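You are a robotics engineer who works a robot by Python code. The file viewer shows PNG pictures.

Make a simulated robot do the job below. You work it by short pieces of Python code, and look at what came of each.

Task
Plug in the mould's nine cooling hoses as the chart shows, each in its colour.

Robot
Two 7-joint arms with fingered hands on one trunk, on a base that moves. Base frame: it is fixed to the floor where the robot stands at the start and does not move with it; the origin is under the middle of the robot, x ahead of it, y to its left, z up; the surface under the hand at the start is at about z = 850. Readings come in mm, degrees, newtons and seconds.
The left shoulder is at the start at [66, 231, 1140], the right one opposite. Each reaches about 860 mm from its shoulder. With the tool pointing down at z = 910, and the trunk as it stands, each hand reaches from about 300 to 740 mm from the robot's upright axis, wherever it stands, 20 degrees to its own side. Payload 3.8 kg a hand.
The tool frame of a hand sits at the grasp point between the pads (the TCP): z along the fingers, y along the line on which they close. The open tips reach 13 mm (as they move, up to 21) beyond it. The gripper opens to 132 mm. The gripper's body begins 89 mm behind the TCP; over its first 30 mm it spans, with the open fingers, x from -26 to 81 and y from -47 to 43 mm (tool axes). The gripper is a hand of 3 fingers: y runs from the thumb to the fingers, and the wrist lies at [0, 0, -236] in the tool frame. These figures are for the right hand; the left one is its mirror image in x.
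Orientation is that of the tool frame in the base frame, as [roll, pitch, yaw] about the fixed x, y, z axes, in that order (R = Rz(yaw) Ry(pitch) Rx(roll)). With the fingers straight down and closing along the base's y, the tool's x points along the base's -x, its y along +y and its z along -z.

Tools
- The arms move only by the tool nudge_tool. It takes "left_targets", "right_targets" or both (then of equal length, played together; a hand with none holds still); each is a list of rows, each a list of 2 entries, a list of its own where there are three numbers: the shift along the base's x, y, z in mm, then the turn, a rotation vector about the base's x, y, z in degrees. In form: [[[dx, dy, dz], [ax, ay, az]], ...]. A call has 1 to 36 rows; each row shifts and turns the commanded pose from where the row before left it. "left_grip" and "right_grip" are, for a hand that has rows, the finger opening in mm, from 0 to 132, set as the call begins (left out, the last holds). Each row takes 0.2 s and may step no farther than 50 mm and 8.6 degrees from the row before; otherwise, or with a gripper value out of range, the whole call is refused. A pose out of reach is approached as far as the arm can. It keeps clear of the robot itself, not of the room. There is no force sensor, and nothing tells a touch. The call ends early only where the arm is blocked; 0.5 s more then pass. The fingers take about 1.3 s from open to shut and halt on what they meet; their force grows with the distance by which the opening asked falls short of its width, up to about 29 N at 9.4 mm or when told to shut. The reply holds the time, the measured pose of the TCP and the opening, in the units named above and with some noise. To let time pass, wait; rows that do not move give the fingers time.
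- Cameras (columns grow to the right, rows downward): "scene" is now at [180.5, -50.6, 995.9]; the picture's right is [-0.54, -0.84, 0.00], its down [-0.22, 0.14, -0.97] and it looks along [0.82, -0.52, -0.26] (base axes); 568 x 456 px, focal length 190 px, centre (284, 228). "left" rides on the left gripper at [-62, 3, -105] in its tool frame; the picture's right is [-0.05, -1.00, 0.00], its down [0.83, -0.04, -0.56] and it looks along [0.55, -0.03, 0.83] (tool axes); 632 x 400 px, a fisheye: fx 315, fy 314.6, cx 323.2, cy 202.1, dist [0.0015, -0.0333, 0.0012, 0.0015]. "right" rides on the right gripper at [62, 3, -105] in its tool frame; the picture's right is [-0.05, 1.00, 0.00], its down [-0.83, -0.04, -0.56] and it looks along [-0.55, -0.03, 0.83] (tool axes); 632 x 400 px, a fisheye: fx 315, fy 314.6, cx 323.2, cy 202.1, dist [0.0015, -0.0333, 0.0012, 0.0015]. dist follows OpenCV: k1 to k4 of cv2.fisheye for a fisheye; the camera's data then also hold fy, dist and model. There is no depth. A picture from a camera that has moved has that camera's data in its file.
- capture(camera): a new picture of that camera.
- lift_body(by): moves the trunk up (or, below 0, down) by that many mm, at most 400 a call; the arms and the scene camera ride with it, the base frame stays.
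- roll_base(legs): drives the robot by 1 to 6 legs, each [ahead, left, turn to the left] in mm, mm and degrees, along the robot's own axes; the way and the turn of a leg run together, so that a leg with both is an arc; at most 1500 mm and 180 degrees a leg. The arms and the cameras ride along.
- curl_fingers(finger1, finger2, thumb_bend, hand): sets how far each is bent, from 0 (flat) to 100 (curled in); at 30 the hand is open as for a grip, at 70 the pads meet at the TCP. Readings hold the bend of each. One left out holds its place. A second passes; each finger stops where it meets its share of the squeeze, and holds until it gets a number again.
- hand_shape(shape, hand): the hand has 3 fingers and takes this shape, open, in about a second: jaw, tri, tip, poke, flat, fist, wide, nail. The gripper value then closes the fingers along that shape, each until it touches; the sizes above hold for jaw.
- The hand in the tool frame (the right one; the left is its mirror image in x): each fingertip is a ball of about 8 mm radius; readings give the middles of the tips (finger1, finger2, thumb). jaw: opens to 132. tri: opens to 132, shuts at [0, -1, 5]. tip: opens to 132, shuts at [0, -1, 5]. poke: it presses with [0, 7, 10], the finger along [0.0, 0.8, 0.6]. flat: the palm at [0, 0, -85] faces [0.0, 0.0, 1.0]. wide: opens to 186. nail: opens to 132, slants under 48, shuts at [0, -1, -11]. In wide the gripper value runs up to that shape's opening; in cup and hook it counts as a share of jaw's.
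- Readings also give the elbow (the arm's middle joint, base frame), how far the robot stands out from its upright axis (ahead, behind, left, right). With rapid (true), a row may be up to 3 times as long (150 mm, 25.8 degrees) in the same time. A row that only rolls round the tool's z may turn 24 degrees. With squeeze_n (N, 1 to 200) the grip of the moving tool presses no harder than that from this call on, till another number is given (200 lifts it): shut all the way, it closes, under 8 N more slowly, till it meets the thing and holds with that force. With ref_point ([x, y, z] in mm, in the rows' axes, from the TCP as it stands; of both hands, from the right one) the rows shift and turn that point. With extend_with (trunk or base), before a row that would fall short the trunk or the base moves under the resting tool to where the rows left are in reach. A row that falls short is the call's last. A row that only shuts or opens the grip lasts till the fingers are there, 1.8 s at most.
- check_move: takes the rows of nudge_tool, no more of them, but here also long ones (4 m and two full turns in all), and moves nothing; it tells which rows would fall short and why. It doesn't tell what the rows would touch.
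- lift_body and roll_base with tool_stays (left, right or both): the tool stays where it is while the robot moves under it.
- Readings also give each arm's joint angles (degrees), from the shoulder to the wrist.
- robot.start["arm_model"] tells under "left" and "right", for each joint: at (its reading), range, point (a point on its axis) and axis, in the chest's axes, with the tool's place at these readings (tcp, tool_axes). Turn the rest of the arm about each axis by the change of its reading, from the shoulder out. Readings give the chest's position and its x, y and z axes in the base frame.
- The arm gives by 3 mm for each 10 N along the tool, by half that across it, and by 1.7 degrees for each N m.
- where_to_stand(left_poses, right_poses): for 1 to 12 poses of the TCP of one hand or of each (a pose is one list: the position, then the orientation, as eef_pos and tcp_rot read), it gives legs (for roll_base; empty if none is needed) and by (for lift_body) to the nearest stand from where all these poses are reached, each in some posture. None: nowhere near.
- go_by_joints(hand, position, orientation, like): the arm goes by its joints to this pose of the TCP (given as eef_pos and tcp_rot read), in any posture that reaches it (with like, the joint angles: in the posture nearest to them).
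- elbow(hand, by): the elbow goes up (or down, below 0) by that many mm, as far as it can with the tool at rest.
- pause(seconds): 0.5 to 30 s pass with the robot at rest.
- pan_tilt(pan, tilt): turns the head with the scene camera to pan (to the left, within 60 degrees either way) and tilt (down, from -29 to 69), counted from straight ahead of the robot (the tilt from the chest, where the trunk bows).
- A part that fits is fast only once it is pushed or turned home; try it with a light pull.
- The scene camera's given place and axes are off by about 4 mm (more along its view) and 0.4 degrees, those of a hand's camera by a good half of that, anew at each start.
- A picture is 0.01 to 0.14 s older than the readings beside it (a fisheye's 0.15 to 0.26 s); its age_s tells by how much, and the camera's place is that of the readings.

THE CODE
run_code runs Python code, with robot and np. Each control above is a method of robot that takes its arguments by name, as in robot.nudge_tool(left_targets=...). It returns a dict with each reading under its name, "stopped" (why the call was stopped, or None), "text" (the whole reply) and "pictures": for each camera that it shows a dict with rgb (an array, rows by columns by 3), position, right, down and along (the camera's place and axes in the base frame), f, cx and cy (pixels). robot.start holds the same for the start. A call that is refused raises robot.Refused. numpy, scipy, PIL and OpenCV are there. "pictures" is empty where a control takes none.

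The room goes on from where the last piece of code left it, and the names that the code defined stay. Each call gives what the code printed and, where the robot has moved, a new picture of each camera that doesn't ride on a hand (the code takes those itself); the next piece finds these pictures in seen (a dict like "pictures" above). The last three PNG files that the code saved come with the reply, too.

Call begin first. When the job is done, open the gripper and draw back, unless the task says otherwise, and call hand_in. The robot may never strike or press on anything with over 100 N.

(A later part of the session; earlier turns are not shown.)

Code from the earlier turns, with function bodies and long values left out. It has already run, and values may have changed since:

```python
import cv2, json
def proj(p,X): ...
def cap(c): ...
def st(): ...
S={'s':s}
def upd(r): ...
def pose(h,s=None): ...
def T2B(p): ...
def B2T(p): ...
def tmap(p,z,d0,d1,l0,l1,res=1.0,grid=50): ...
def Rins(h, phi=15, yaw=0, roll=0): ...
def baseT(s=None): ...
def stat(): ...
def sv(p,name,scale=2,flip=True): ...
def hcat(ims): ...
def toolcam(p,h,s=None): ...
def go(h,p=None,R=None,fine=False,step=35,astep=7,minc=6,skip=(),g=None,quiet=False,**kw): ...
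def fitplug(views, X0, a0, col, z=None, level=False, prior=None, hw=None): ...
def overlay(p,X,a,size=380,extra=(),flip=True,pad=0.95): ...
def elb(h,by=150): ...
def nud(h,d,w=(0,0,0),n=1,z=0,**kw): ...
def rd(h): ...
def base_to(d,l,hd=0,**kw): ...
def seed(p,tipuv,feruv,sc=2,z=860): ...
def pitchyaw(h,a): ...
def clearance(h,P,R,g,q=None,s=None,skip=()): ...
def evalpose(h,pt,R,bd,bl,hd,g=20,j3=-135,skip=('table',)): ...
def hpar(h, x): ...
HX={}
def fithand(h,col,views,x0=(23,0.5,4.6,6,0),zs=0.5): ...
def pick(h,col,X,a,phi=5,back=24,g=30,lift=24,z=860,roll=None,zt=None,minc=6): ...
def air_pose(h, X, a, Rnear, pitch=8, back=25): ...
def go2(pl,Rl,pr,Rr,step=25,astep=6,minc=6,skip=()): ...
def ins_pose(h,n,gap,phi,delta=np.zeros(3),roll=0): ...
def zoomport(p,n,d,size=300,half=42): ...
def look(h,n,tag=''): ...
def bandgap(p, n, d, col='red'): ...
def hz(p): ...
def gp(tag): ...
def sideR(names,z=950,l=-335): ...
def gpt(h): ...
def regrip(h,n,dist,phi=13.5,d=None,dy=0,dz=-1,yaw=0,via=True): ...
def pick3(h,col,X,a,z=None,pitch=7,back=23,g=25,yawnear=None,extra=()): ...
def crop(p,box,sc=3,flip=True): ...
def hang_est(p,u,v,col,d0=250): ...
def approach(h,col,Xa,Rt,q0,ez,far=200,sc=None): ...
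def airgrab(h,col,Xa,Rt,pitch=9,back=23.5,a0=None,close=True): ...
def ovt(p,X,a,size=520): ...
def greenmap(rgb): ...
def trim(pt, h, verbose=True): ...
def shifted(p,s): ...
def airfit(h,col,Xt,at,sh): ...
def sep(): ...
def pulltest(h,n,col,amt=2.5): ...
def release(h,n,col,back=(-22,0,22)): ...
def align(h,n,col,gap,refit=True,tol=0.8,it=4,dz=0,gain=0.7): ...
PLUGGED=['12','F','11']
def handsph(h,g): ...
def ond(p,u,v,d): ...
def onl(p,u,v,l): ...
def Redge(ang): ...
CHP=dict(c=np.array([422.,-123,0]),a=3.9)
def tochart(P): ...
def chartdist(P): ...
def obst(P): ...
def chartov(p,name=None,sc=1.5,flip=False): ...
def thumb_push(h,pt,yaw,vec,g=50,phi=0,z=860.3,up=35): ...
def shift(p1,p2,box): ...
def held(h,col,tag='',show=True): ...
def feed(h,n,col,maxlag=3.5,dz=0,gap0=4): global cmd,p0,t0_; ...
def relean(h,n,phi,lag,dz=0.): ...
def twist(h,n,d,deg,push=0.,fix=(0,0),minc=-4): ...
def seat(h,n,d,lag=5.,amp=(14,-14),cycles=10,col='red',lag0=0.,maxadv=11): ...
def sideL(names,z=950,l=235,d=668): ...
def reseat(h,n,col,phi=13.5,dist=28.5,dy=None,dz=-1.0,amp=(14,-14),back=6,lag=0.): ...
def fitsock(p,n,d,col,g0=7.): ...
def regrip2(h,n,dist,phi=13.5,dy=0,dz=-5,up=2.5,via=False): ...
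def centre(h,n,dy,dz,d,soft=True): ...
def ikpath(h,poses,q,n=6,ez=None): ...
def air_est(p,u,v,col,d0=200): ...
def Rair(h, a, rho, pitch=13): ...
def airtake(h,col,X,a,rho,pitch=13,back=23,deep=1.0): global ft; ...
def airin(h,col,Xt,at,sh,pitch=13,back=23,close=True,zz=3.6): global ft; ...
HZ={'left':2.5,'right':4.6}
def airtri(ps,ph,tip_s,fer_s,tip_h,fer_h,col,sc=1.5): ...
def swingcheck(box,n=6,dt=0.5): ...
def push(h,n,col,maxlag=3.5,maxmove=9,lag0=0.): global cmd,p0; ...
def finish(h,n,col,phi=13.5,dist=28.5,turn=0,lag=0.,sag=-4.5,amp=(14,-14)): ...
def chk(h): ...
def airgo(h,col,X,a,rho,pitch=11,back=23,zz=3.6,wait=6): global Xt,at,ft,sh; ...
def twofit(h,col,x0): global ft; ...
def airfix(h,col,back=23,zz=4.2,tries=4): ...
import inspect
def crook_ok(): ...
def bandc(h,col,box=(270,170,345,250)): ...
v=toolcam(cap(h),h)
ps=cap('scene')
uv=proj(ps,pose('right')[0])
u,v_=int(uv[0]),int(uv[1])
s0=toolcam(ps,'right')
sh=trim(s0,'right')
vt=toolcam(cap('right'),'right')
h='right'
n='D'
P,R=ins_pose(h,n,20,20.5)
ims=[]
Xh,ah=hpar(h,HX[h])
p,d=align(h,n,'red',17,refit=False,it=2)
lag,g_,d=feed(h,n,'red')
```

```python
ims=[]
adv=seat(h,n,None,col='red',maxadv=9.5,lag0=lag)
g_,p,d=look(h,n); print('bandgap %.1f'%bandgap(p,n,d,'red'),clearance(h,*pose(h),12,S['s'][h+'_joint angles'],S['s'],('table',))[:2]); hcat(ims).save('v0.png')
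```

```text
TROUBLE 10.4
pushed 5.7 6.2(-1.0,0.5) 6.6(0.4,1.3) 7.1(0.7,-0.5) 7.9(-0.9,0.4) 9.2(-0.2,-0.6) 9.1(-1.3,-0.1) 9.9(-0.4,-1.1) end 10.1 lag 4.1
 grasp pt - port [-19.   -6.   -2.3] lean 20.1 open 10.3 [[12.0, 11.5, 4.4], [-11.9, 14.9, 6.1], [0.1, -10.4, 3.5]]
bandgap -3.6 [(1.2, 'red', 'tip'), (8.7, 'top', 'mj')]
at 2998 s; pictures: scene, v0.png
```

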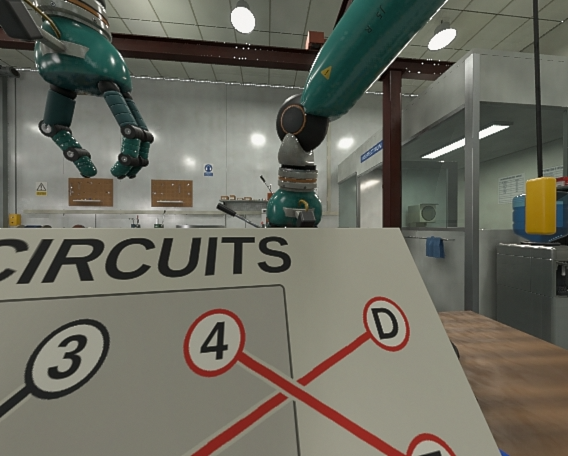

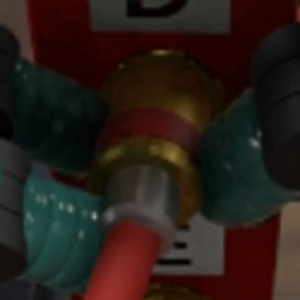

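```python
ims=[]; pulltest(h,n,'red'); p=release(h,n,'red'); PLUGGED.append('D'); hcat(ims).save('v0.png')
nud(h,[-15,-5,45],n=3); go(h,np.array([620,-260,1230.]),Rins(h,-12,0),step=25)
go('left',np.array([620,20,1230.]),Rins('left',-12,0),step=25)
upd(robot.pause(seconds=0.6)); pr=cap('right'); pl=cap('left'); chartov(pr,flip=True).save('r.png'); chartov(pl,flip=True).save('l.png')
```

```text
pull: moved 0.2 of 2.5 bandgap -2.9
released: bandgap -1.8
right T [ 622.4 -260.6 1233.4] err [ 2.4 -0.6  3.4] ang 0.1 q [ 137   30 -121   44  -28  106  122] open 27.4 clr (125.4, 'top', 'tip') path 40.3
left T [ 621.8   18.4 1232.2] err [ 1.8 -1.6  2.2] ang 0.2 q [ 135   50 -116   58  -40  107  118] open 28.3 clr (119.2, 'top', 'tip') path 97.7
at 3008 s; pictures: scene, v0.png, r.png, l.png
```

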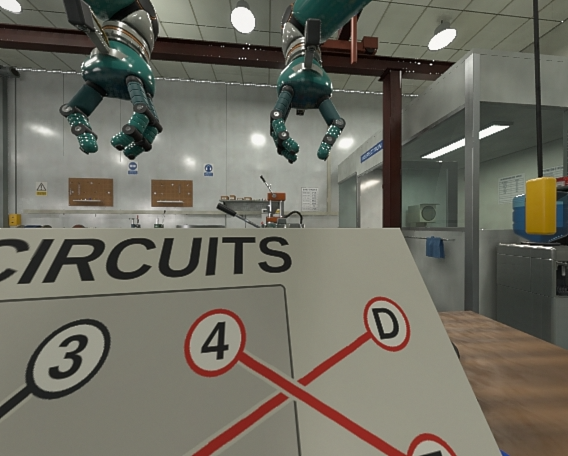

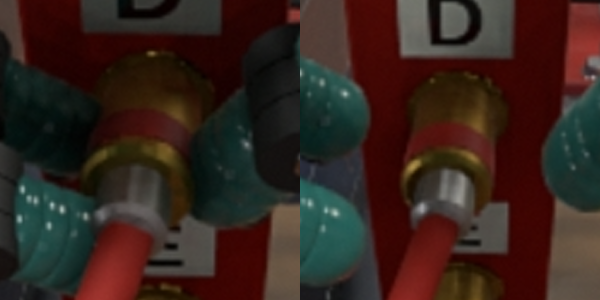

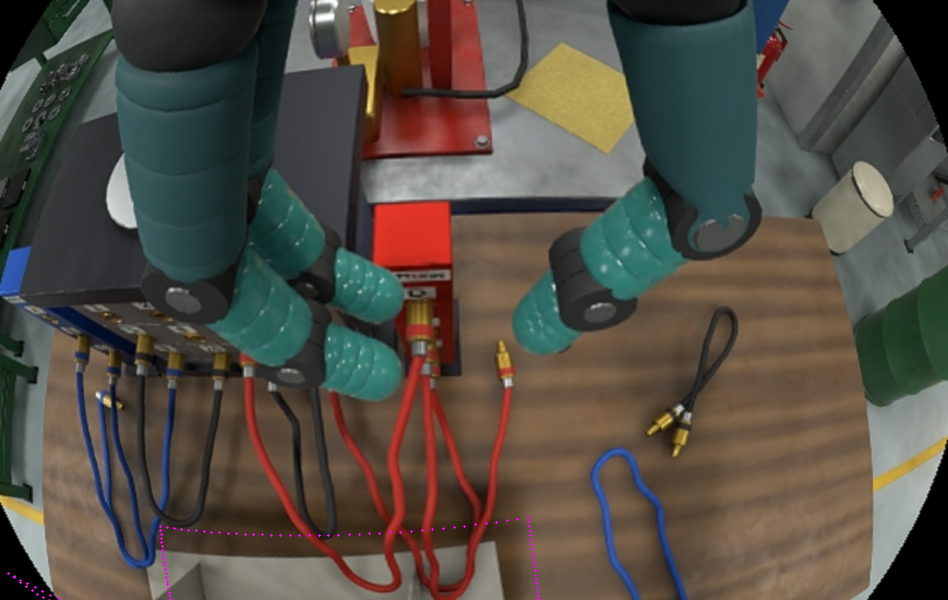

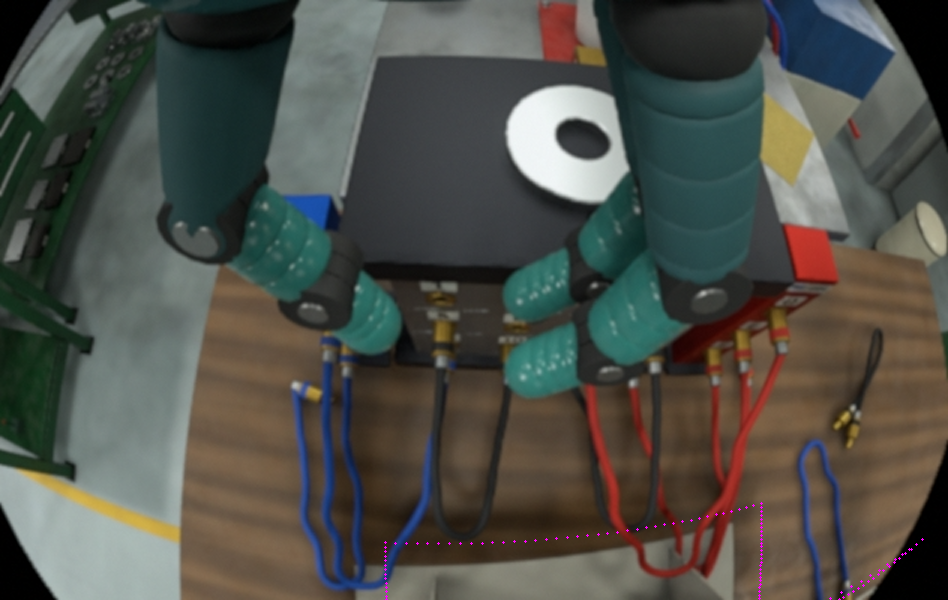

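```python
go2(np.array([590,20,1250.]),Rins('left',-28,0),np.array([590,-260,1250.]),Rins('right',-28,0),step=15,astep=4)
upd(robot.pause(seconds=0.7)); pr=cap('right'); pl=cap('left')
m1=tmap(pr,855,380,720,-420,200,res=0.6); m2=tmap(pl,855,380,720,-420,200,res=0.6)
print(type(m1))
m1.save('r.png'); m2.save('l.png'); sv(pr,'v0.png',1.5)
```

```text
Traceback (most recent call last):
  File "code308", line 1, in <module>
    go2(np.array([590,20,1250.]),Rins('left',-28,0),np.array([590,-260,1250.]),Rins('right',-28,0),step=15,astep=4)
    ~~~^^^^^^^^^^^^^^^^^^^^^^^^^^^^^^^^^^^^^^^^^^^^^^^^^^^^^^^^^^^^^^^^^^^^^^^^^^^^^^^^^^^^^^^^^^^^^^^^^^^^^^^^^^^^
  File "code64", line 20, in go2
    if 'would fall short' in t: raise RuntimeError(t)
                                ^^^^^^^^^^^^^^^^^^^^^
RuntimeError: left hand would fall short: row 5 (row 5: joint 3, 6 at its end (1 is at the shoulder); short by 6.0 mm and 3.0 degrees; no clear posture reaches the last pose from here; it does with the base 100.0 mm ahead and 0.0 to the left; it does with the tool turned by [5.0, -13.0, -5.0] degrees about the base axes; with extend_with the robot looks for a place from which the rows are in reach)
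right hand would fall short: row 3, 4, 5 (row 3: joint 6 at its end (1 is at the shoulder); short by 4.0 mm and 2.0 degrees; no clear posture reaches the last pose from here; it does with the base 100.0 mm ahead and 0.0 to the left; it does with the tool turned by [5.0, -13.0, -5.0] degrees about the base axes; with extend_with the robot looks for a place from which the rows are in reach)
left fingertips at the last pose, as now bent (base frame): [[539.0, -205.0, 1251.0], [559.0, -213.0, 1239.0], [565.0, -167.0, 1246.0]]
right fingertips at the last pose, as now bent (base frame): [[455.0, -426.0, 1252.0], [474.0, -433.0, 1240.0], [449.0, -472.0, 1247.0]]
at 3008 s; pictures: scene
```

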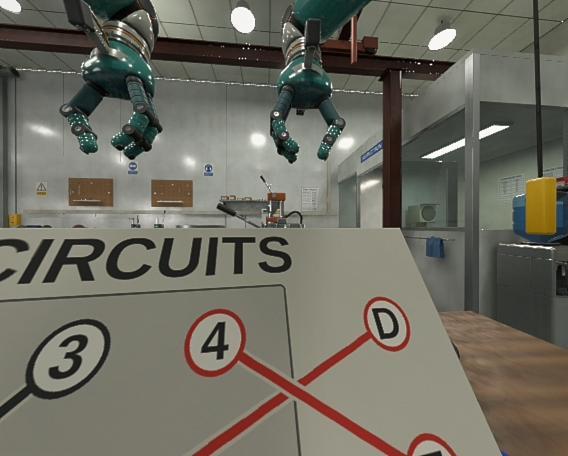

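```python
go2(np.array([580,20,1190.]),Rins('left',-20,0),np.array([580,-260,1190.]),Rins('right',-20,0),step=15,astep=4)
upd(robot.pause(seconds=0.7)); pr=cap('right'); pl=cap('left')
m1=tmap(pr,855,380,720,-420,200,res=0.6); m2=tmap(pl,855,380,720,-420,200,res=0.6)
m1.save('r.png'); m2.save('l.png'); sv(pr,'v0.png',1.5)
```

```text
left T [ 578.5   20.  1187.1] q [ 133   54 -118   71  -36  104  122] open 28.3 clr (107.5, 'chart', 'tip')
right T [ 578.  -260.9 1192.5] q [ 136   34 -120   60  -24  102  127] open 27.4 clr (98.1, 'chart', 'tip')
at 3010 s; pictures: scene, r.png, l.png, v0.png
```

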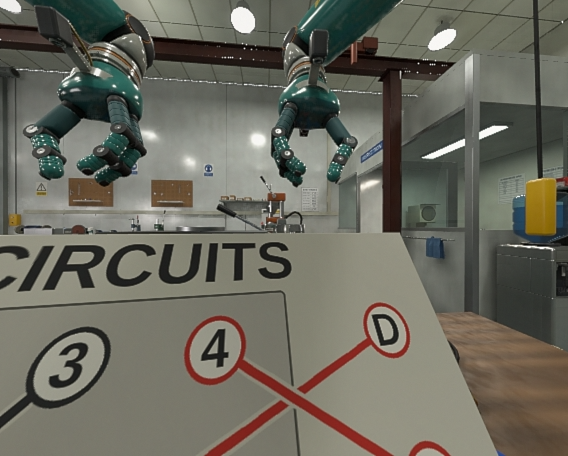

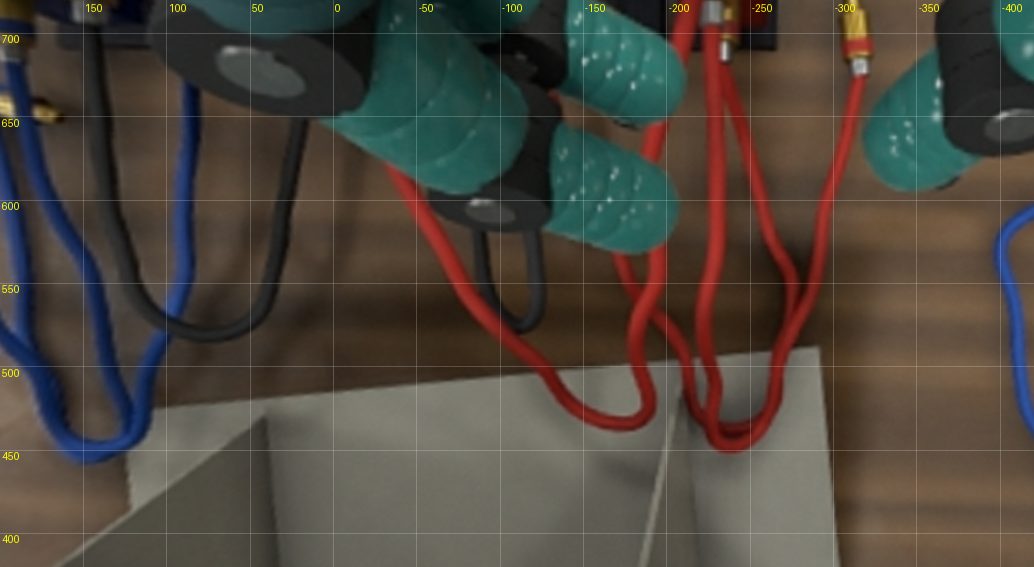

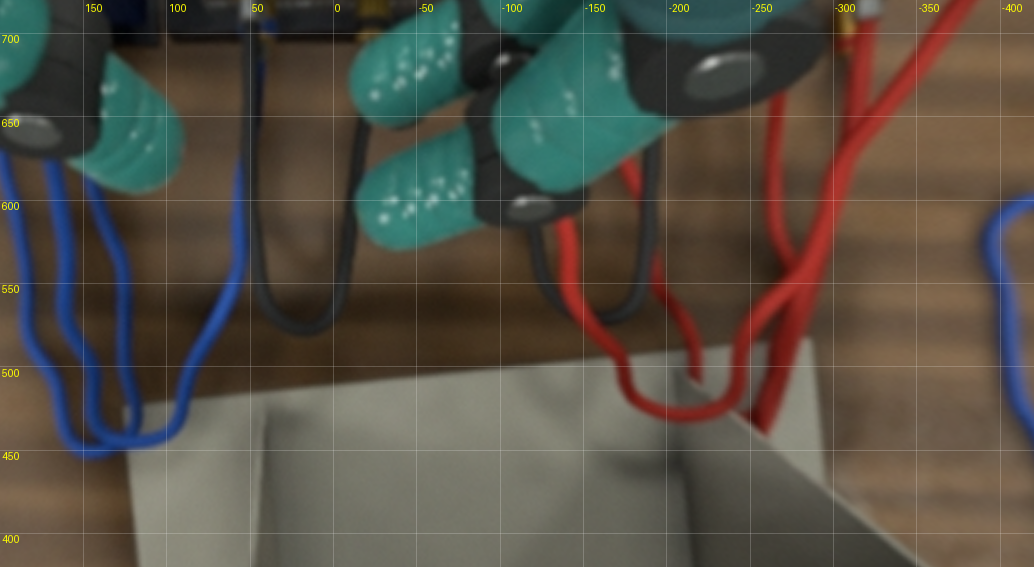

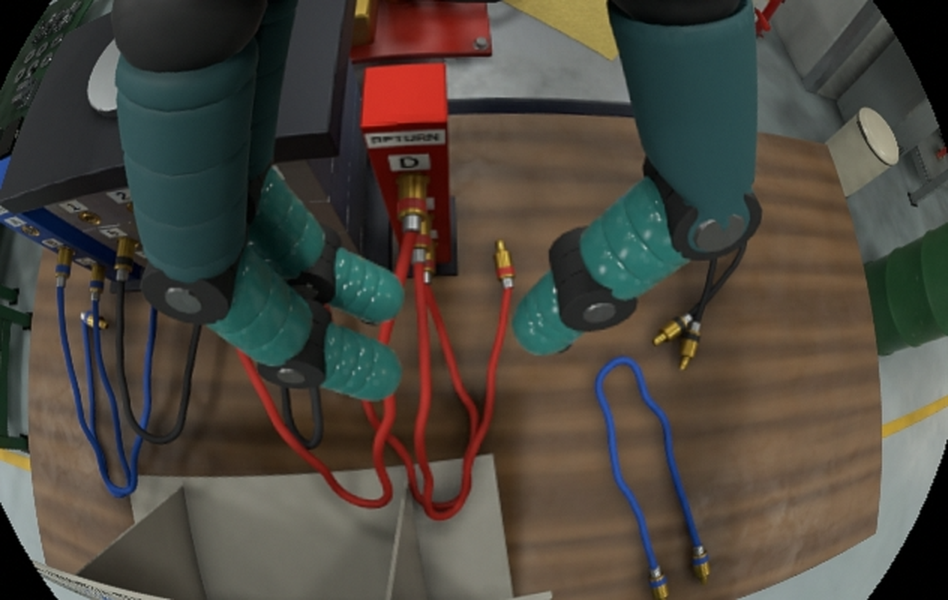

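```python
print(CHP); CHP['c']=np.array([399.,-91,0]); CHP['a']=5.2
ps0=cap('scene'); pr0=cap('right'); pl0=cap('left')
upd(robot.pause(seconds=30)); upd(robot.pause(seconds=30))
ps1=cap('scene'); pr1=cap('right'); pl1=cap('left')
def shift(p0,p1,box):
    x0,y0,x1,y1=box; g=lambda p:cv2.cvtColor(p['rgb'],cv2.COLOR_RGB2GRAY).astype(np.float32)[y0:y1,x0:x1]
    w=np.eye(2,3,dtype=np.float32); cc,w=cv2.findTransformECC(g(p0),g(p1),w,cv2.MOTION_TRANSLATION,(3,100,1e-6),None,3); return np.round(w[:,2],2)
print('D',shift(ps0,ps1,(355,295,420,365)),'3',shift(ps0,ps1,(20,320,120,410)),'CIRC',shift(ps0,ps1,(150,240,300,290)),'bg',shift(ps0,ps1,(20,170,300,225)))
chartov(ps1).save('c.png'); chartov(pr1,flip=True).save('r.png')
```

```text
{'c': array([ 422., -123.,    0.]), 'a': 3.9}
D [0. 0.] 3 [-0.1  0. ] CIRC [-0.1 -0. ] bg [-0. -0.]
at 3070 s; pictures: scene, c.png, r.png
```

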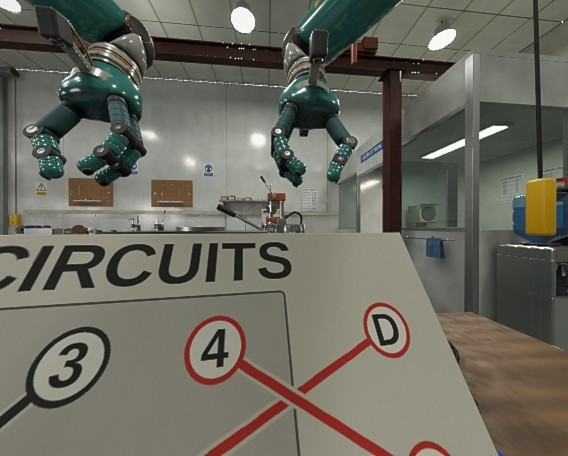

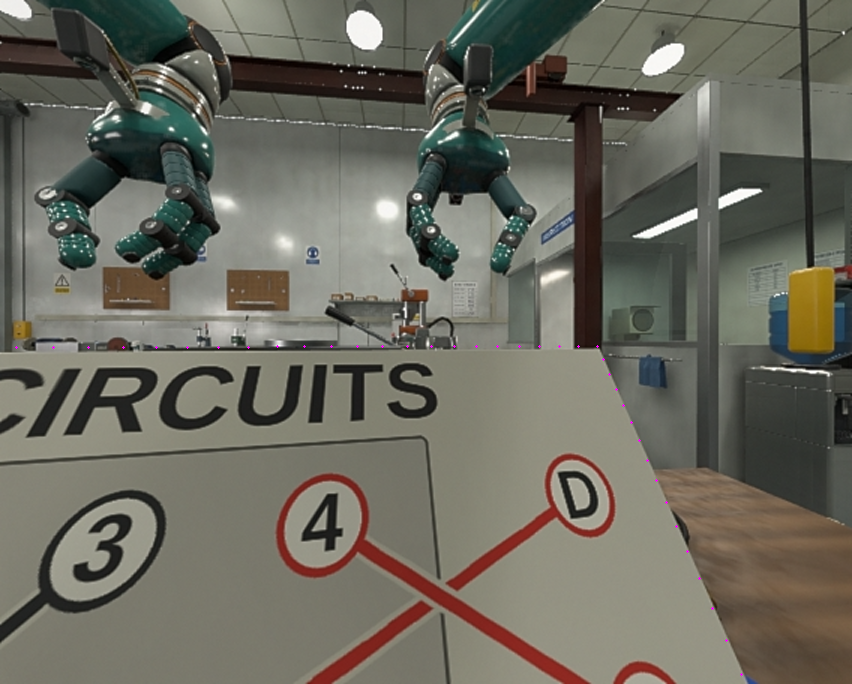

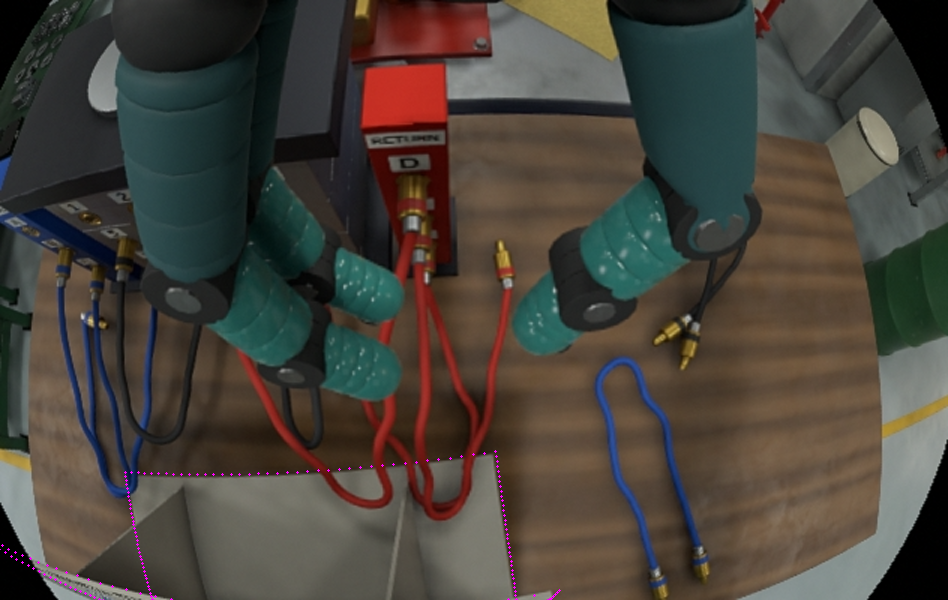

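```python
go2(np.array([590,20,1270.]),Rins('left',10,0),np.array([590,-330,1270.]),Rins('right',10,0),step=25,astep=6)
base_to(130,-500,0)
go('right',np.array([560,-520,1030.]),Rins('right',-5,0),g=60); upd(robot.pause(seconds=0.7))
pr=cap('right'); ps=cap('scene'); sv(pr,'r.png',2); crop(ps,(140,310,340,456),5,flip=False).save('s.png'); stat()
```

```text
left T [ 592.   20. 1272.] q [ 150   66 -116   87  -50   89  131] open 28.3 clr (171.5, 'top', 'tip')
right T [ 587.8 -328.1 1268.5] q [ 152   56 -118   85  -45   85  135] open 27.4 clr (166.8, 'chart', 'tip')
base [ 129.8 -504.9   -0.5] None
right T [ 560.2 -518.1 1030.1] err [0.2 1.9 0.1] ang 0.4 q [ 132   33 -118   89  -42   65  147] open 59.1 clr (123.5, 'other mj', 'wrist') path 125.9
t 3077.8 base [ 129.8 -504.5   -0.5] chest [ 114.8 -503.1 1182.6]
  left [ 588.3 -297.2 1272.8] q [150.1, 65.4, -116.2, 87.0, -50.2, 88.7, 131.0] elbow [ 315.4 -120.9 1449.9] open 28.3 clear 314
  right [ 558.  -517.6 1031.2] q [132.1, 33.1, -117.7, 89.1, -41.7, 64.5, 146.9] elbow [ 420.8 -740.8 1391.5] open 59.1 clear 287
at 3078 s; pictures: scene, r.png, s.png
```

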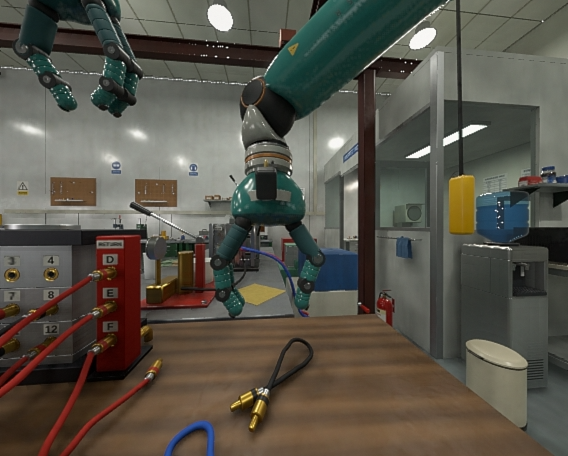

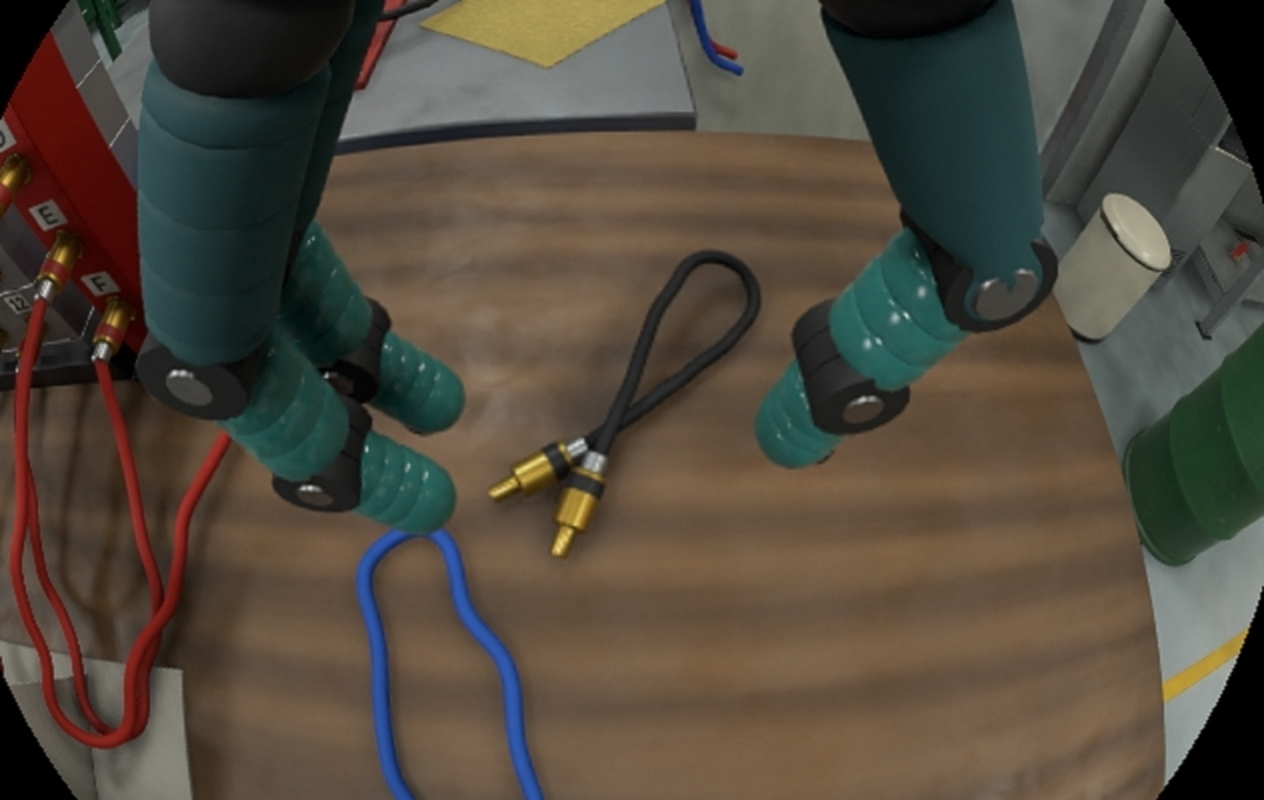

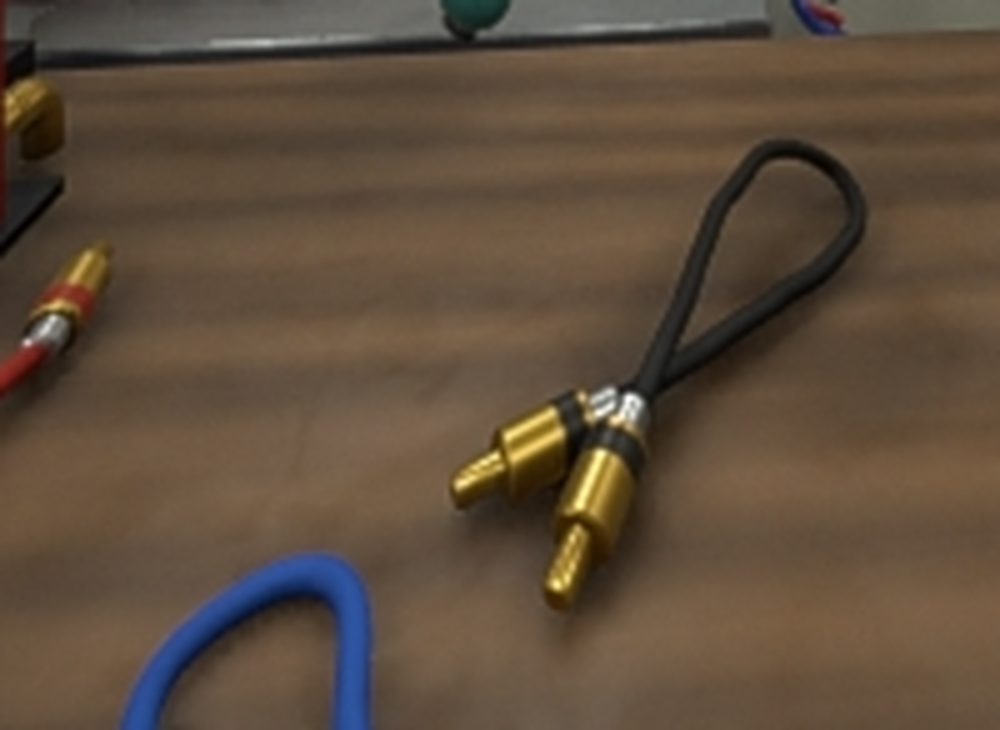

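```python
X1,a1,f=fitplug([pr,ps],*seed(pr,(560,553),(598,455),2),'black'); print(B2T(X1),B2T(a1)*100,f)
X2,a2,f=fitplug([pr,ps],*seed(pr,(492,494),(585,443),2),'black'); print(B2T(X2),B2T(a2)*100,f)
hcat([overlay(pr,X1,a1,300),overlay(pr,X2,a2,300)]).save('v0.png')
tmap(pr,860,540,800,-660,-400,res=0.4).save('m.png')
```

```text
[ 591.6 -499.1  857.5] [-91.7  37.2 -14.5] -14.588566878589447
[ 615.6 -475.3  857.3] [-51.7  85.5   3.3] -13.496700763362961
at 3078 s; pictures: v0.png, m.png
```

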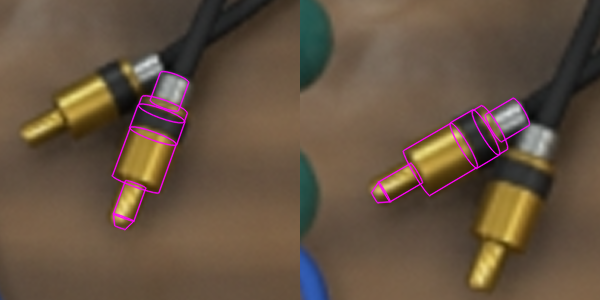

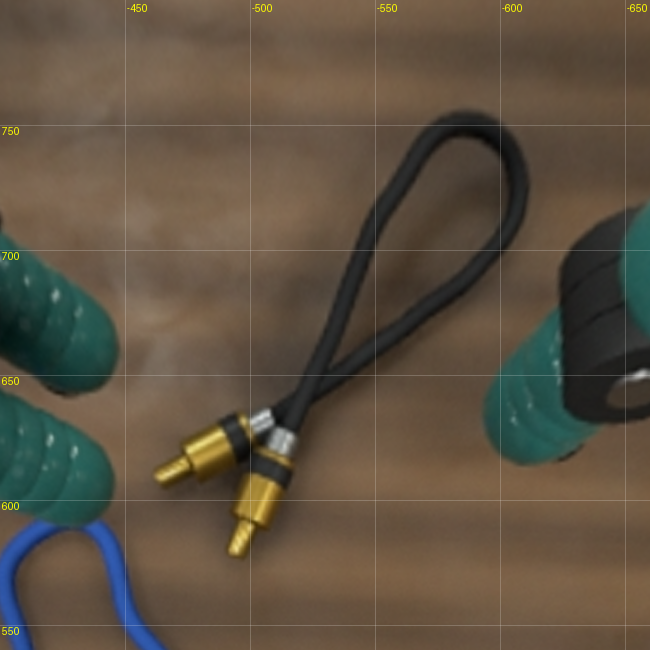

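```python
go('right',np.array([580,-484,960.]),Rins('right',0,88),g=34)
p=thumb_push('right',(600.5,-484),88,(3,-36),g=34,up=40)
tmap(p,860,520,780,-660,-400,res=0.4).save('m.png')
```

```text
right T [ 580.3 -486.8  958.8] err [ 0.3 -2.8 -1.2] ang 0.3 q [ 117   29 -106   86  -64   65   71] open 34.2 clr (93.8, 'table', 'tip') path 95.0
right T [ 574.8 -481.7  867.9] err [-0.4  1.4  0.9] ang 0.4 q [ 109   23 -110   84  -70   57   75] open 34.8 clr (35.8, 'table', 'md') path 35.0
at 3094 s; pictures: scene, v0.png, m.png
```

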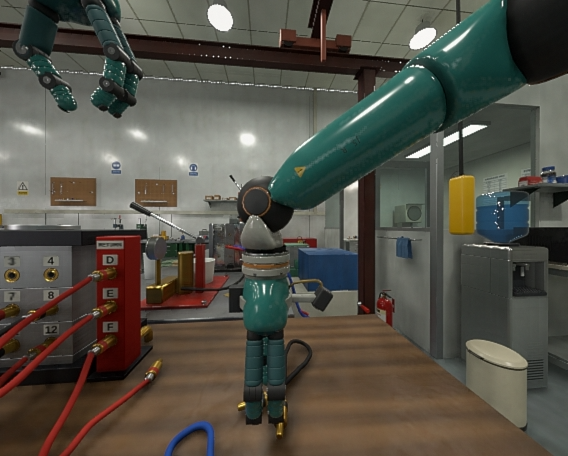

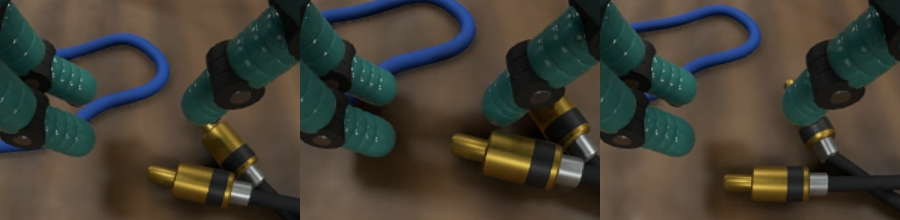

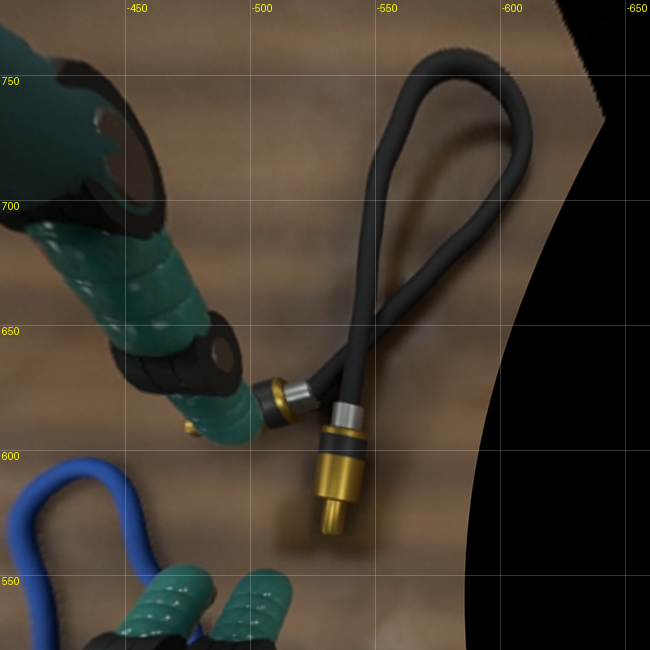

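```python
go('right',np.array([600,-536,950.]),Rins('right',0,178),g=30); upd(robot.pause(seconds=0.7))
pr=cap('right'); sv(pr,'r.png',2)
```

```text
right T [ 598.5 -534.7  951.9] err [-1.5  1.3  1.9] ang 0.3 q [109  36 -98  88 -73  70 -20] open 28.6 clr (86.9, 'table', 'tip') path 47.9
at 3098 s; pictures: scene, r.png
```

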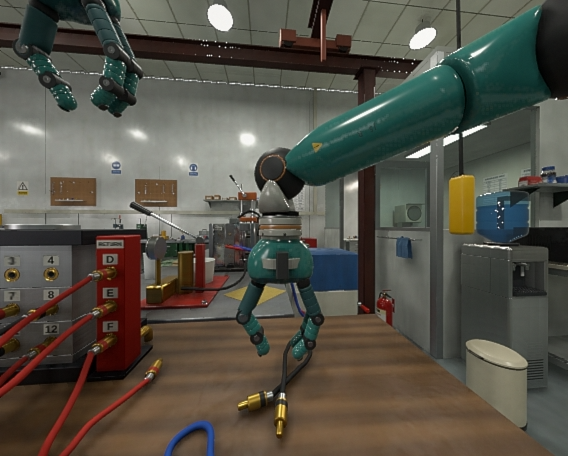

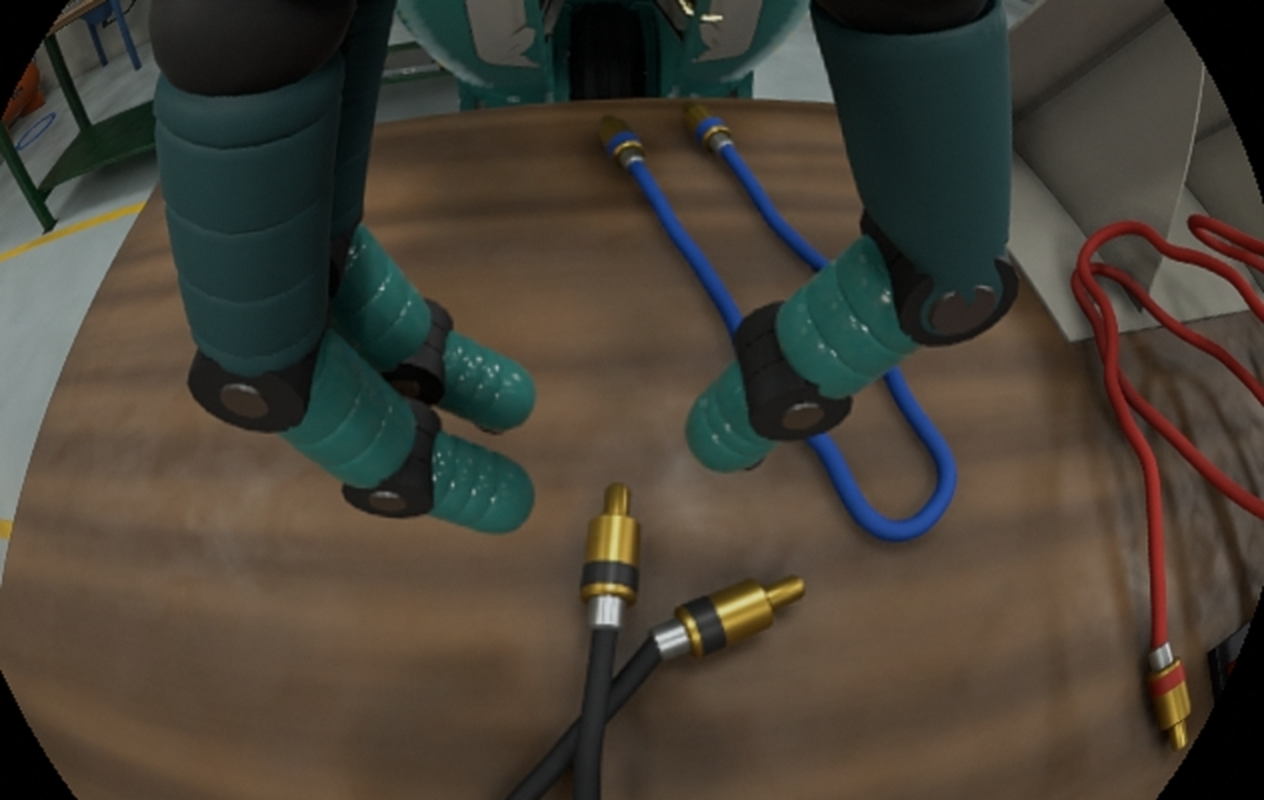

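```python
ps=cap('scene')
X1,a1,f=fitplug([pr,ps],*seed(pr,(619,486),(604,626),2),'black'); print(B2T(X1),B2T(a1)*100,f)
X,a,f=fitplug([pr],*seed(pr,(619,486),(604,626),2),'black',level=True,z=860); print(B2T(X),B2T(a)*100,f)
ims=[]
pick('right','black',X,a,phi=4,back=22.5,g=22,side=0.0)
```

```text
[ 580.9 -533.8  858.9] [-98.3  18.   -3.1] -13.859285541224493
[ 580.9 -534.4  860. ] [-98.6  17.    0. ] -9.823407779754936
plug [ 579.3 -535.   860. ] [-98.8  15.6   0. ] -12.5
aim [ 601.5 -538.7  864.8] 171.0 4.0
right T [ 601.6 -539.8  867.8] err [ 0. -1. -1.] ang 0.5 q [ 102   28 -103   77  -72   69  -18] open 23.0 clr (32.7, 'table', 'md') path 33.9
tips z [861.9 863.4 860.2]
pressed tips z [862.3 863.7 861.3]
right [ 602.6 -539.   863.9] [175.8, 3.7, -29.9] open 14.8 [[12.2, 12.8, 4.5], [-12.2, 14.1, 4.4], [0.3, -14.2, 2.5]]
right [ 601.  -539.9  889.1] [175.8, 4.4, -30.0] open 14.7 [[12.2, 12.8, 4.5], [-12.3, 14.0, 4.0], [0.3, -14.2, 2.5]]
right in hand: back 21.7 y 2.3 z 2.9 pitch 8.6 yaw -1.7 f -11.8
at 3117 s; pictures: scene, v0.png
```

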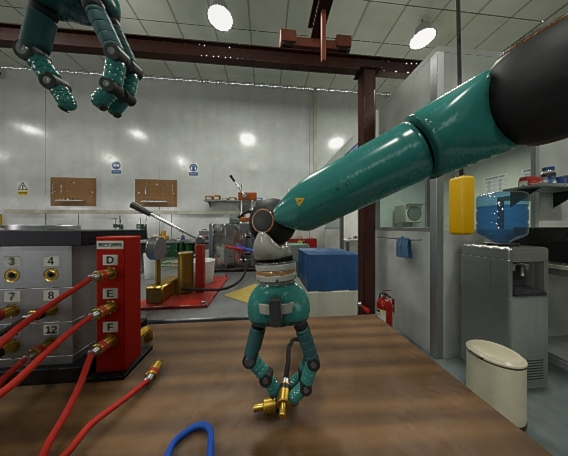

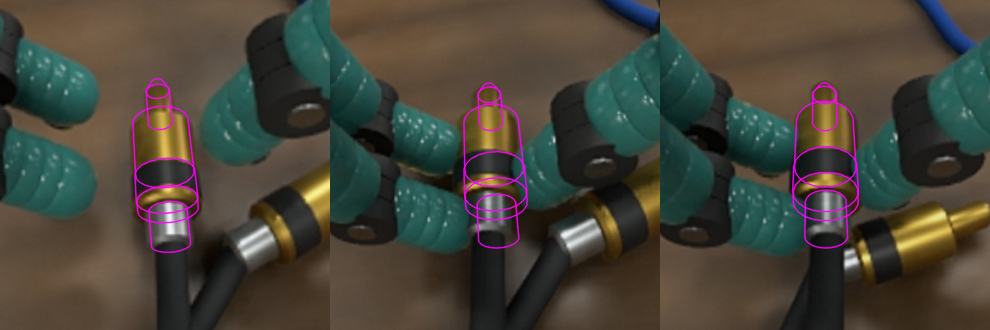

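```python
HZ['right']=4.8
go('right',np.array([610,-560,1130.]),Rins('right',6,171),step=14); chk('right')
go('right',np.array([610,-575,1210.]),Rins('right',12,90),step=10,astep=4.5); chk('right')
go('right',np.array([610,-590,1290.]),Rins('right',30,8),step=10,astep=4); chk('right')
base_to(132,-545,0); chk('right')
upd(robot.pause(seconds=3)); ps=cap('scene'); sv(ps,'s.png',2,flip=False); rd('right')
```

```text
right T [ 612.  -559.9 1129.9] err [ 2.   0.1 -0.1] ang 0.5 q [120  40 -90  72 -57  93 -26] open 14.7 clr (170.0, 'other mj', 'wrist') path 54.3
right T [ 608.7 -573.1 1208.8] err [-1.3  1.9 -1.2] ang 0.4 q [ 132   50 -100   77  -44   84   48] open 14.7 clr (202.5, 'other mj', 'box') path 180.7
right T [ 610.5 -592.7 1291.6] err [ 0.5 -2.7  1.6] ang 0.7 q [ 153   56 -113   94  -59   69  140] open 14.7 clr (188.1, 'other mj', 'mj') path 184.2
base [ 136.2 -543.9   -0.6] None
right [ 612.3 -632.6 1291.6] [-179.8, 29.8, 167.9] open 14.7 [[12.2, 12.8, 4.5], [-11.7, 14.2, 5.4], [0.2, -12.7, 1.5]]
at 3134 s; pictures: scene, s.png
```

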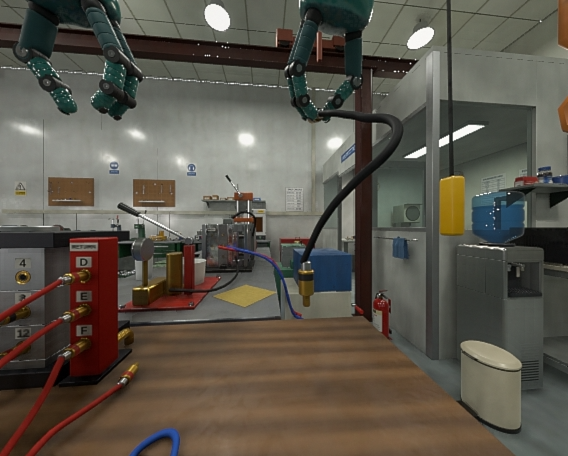

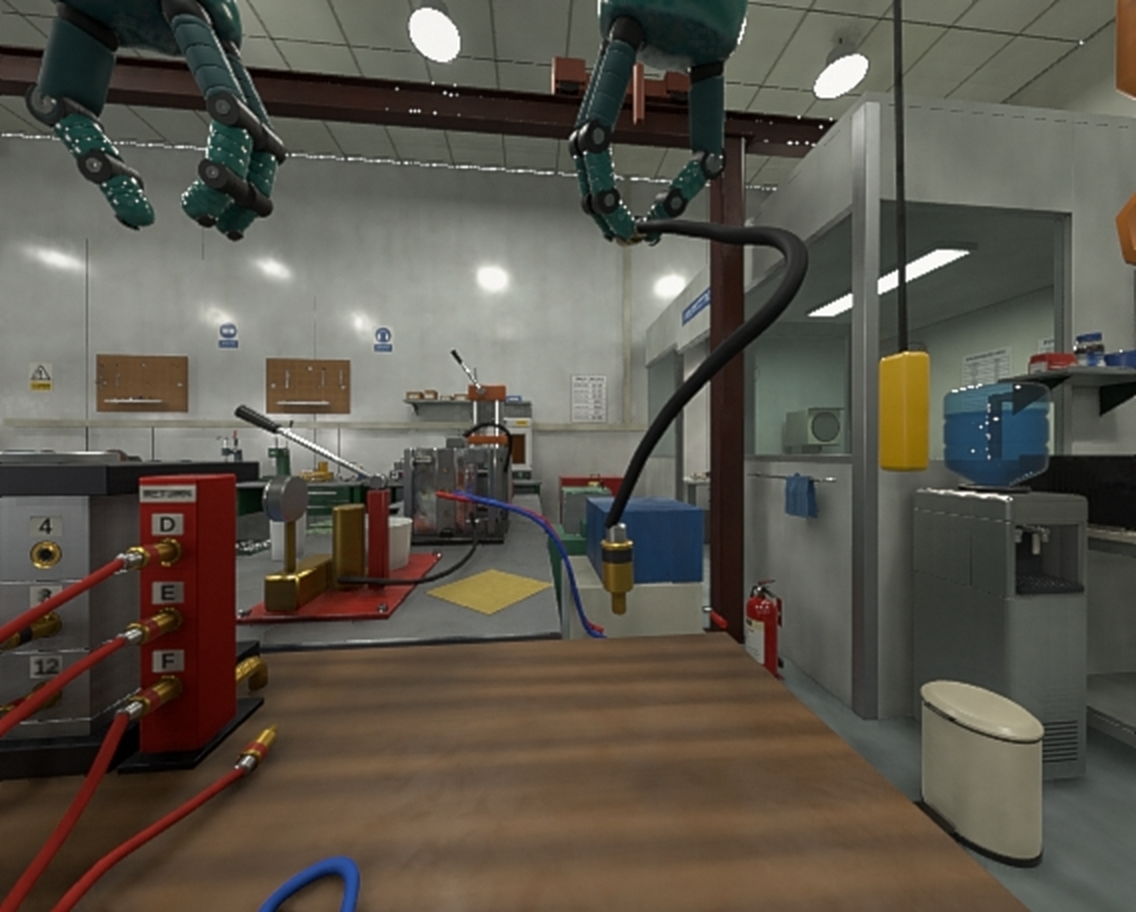

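```python
X,a=air_est(ps,309,287,'black',d0=220)
R=Rair('left',T2B([0.03,0,-1.0])/1.00045,-62,11); P,R=air_pose('left',X,T2B([0.03,0,-1.0])/1.00045,R,11,23)
Pp=B2T(P-70*R[:,2]); print(B2T(P),Pp,evalpose('left',Pp,R,*baseT()),evalpose('left',B2T(P),R,*baseT()))
```

```text
[ 569.6 -607.5 1035.6] [-11.4  -0.3 -99.4] -6.0577901281042035
[ 571.  -603.6 1059.6] [ 602.8 -542.9 1073.9] (80, [110, 39, -132, 66, 36, 84, 143]) (77, [113, 34, -133, 74, 42, 76, 138])
at 3134 s; pictures: none, as the robot has not moved
```

```python
go('left',np.array([600,-440,1140.]),Rins('left',-22,-5,-25),g=32,step=25); elb('left',120)
go('left',Pp,R,step=14,astep=5); elb('left',100); chk('right')
upd(robot.pause(seconds=3)); ps=cap('scene'); ph=cap('left'); sv(ph,'l.png',1.5); crop(ps,(260,240,360,330),6,flip=False).save('s.png')
```

```text
left T [ 599.  -440.2 1139. ] err [-1.  -0.2 -1. ] ang 0.4 q [ 119   49 -107   66  -25   93  113] open 32.0 clr (146.9, 'red', 'mj') path 146.5
left elbow [ 416.  -279.  1406.4] q [ 135   38 -146   65    5   90   93] None
left T [ 604.2 -541.2 1074.6] err [1.3 1.6 0.7] ang 0.4 q [ 104   41 -121   64   27   82  148] open 32.0 clr (30.4, 'red', 'fore') path 35.0
left elbow [ 468.  -264.3 1287.2] q [ 111   35 -140   63   44   88  140] None
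at 3150 s; pictures: scene, l.png, s.png
```

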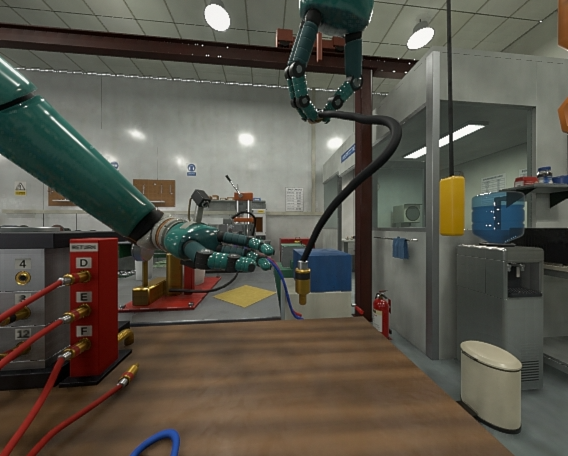

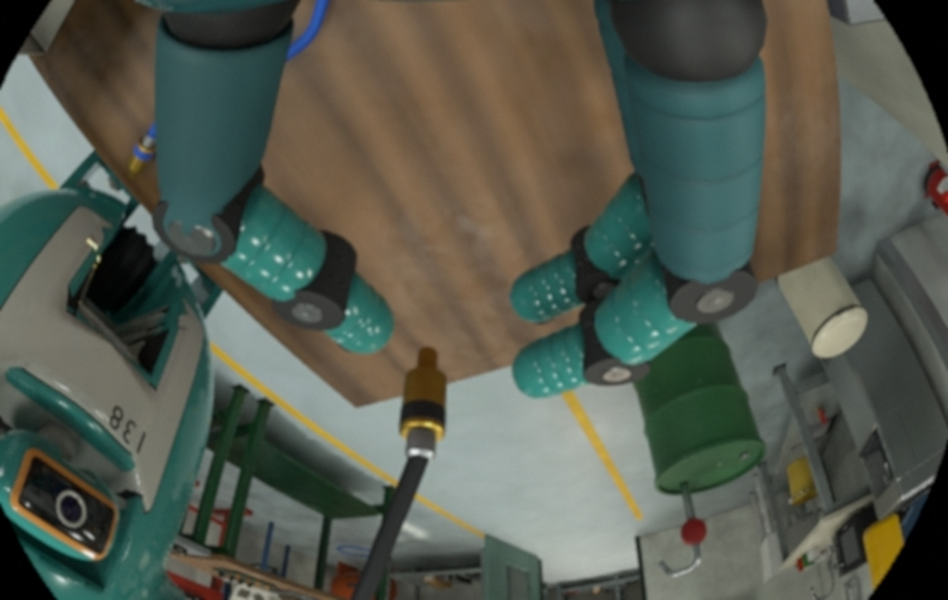

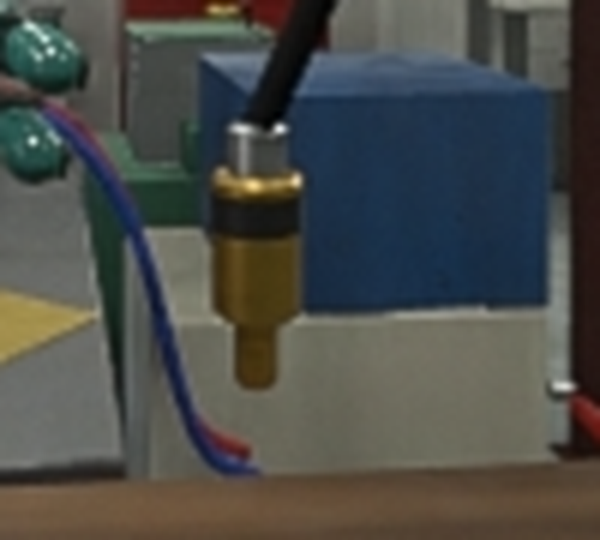

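```python
X,a=airtri(ps,ph,(260+256/6,240+382/6),(260+260/6,240+130/6),(428,354),(421,450),'black')
airgo('left','black',X,a,-62,pitch=11,back=23.5,zz=5.0,wait=3); chk('right')
```

```text
[0.5, 0.8] [1.1, 2.2] 48.6
[ 558.4 -597.1 1042.5] [  -1.2   -1.4 -100. ] -13.290776864884743
left T [ 577.7 -560.9 1073.4] err [0.1 1.6 0.6] ang 0.3 q [ 110   38 -132   70   38   82  142] open 32.0 clr (51.9, 'red', 'fore') path 35.8
trim -0.75 0.0 0.81
tool [23.7  0.4 46.1] [11.7 -0.3] -14.491076229070353
off [-0.7  0.6 -1.7] [12.4  0.3] -14.8
off [-2.  -2.   0.1] [11.3  0.6] -15.8
off [-0.6 -0.2 -0.1] [11.1  0.4] -14.5
left [ 560.6 -593.6 1066.6] [-177.9, 80.0, 42.2] open 11.7 [[-11.5, 13.3, 5.1], [12.9, 15.4, 5.4], [0.7, -11.9, 2.8]]
left in hand: back 23.4 y -0.6 z 4.3 pitch 13.4 yaw -2.1 f -12.5
at 3169 s; pictures: scene, v1.png, v0.png
```

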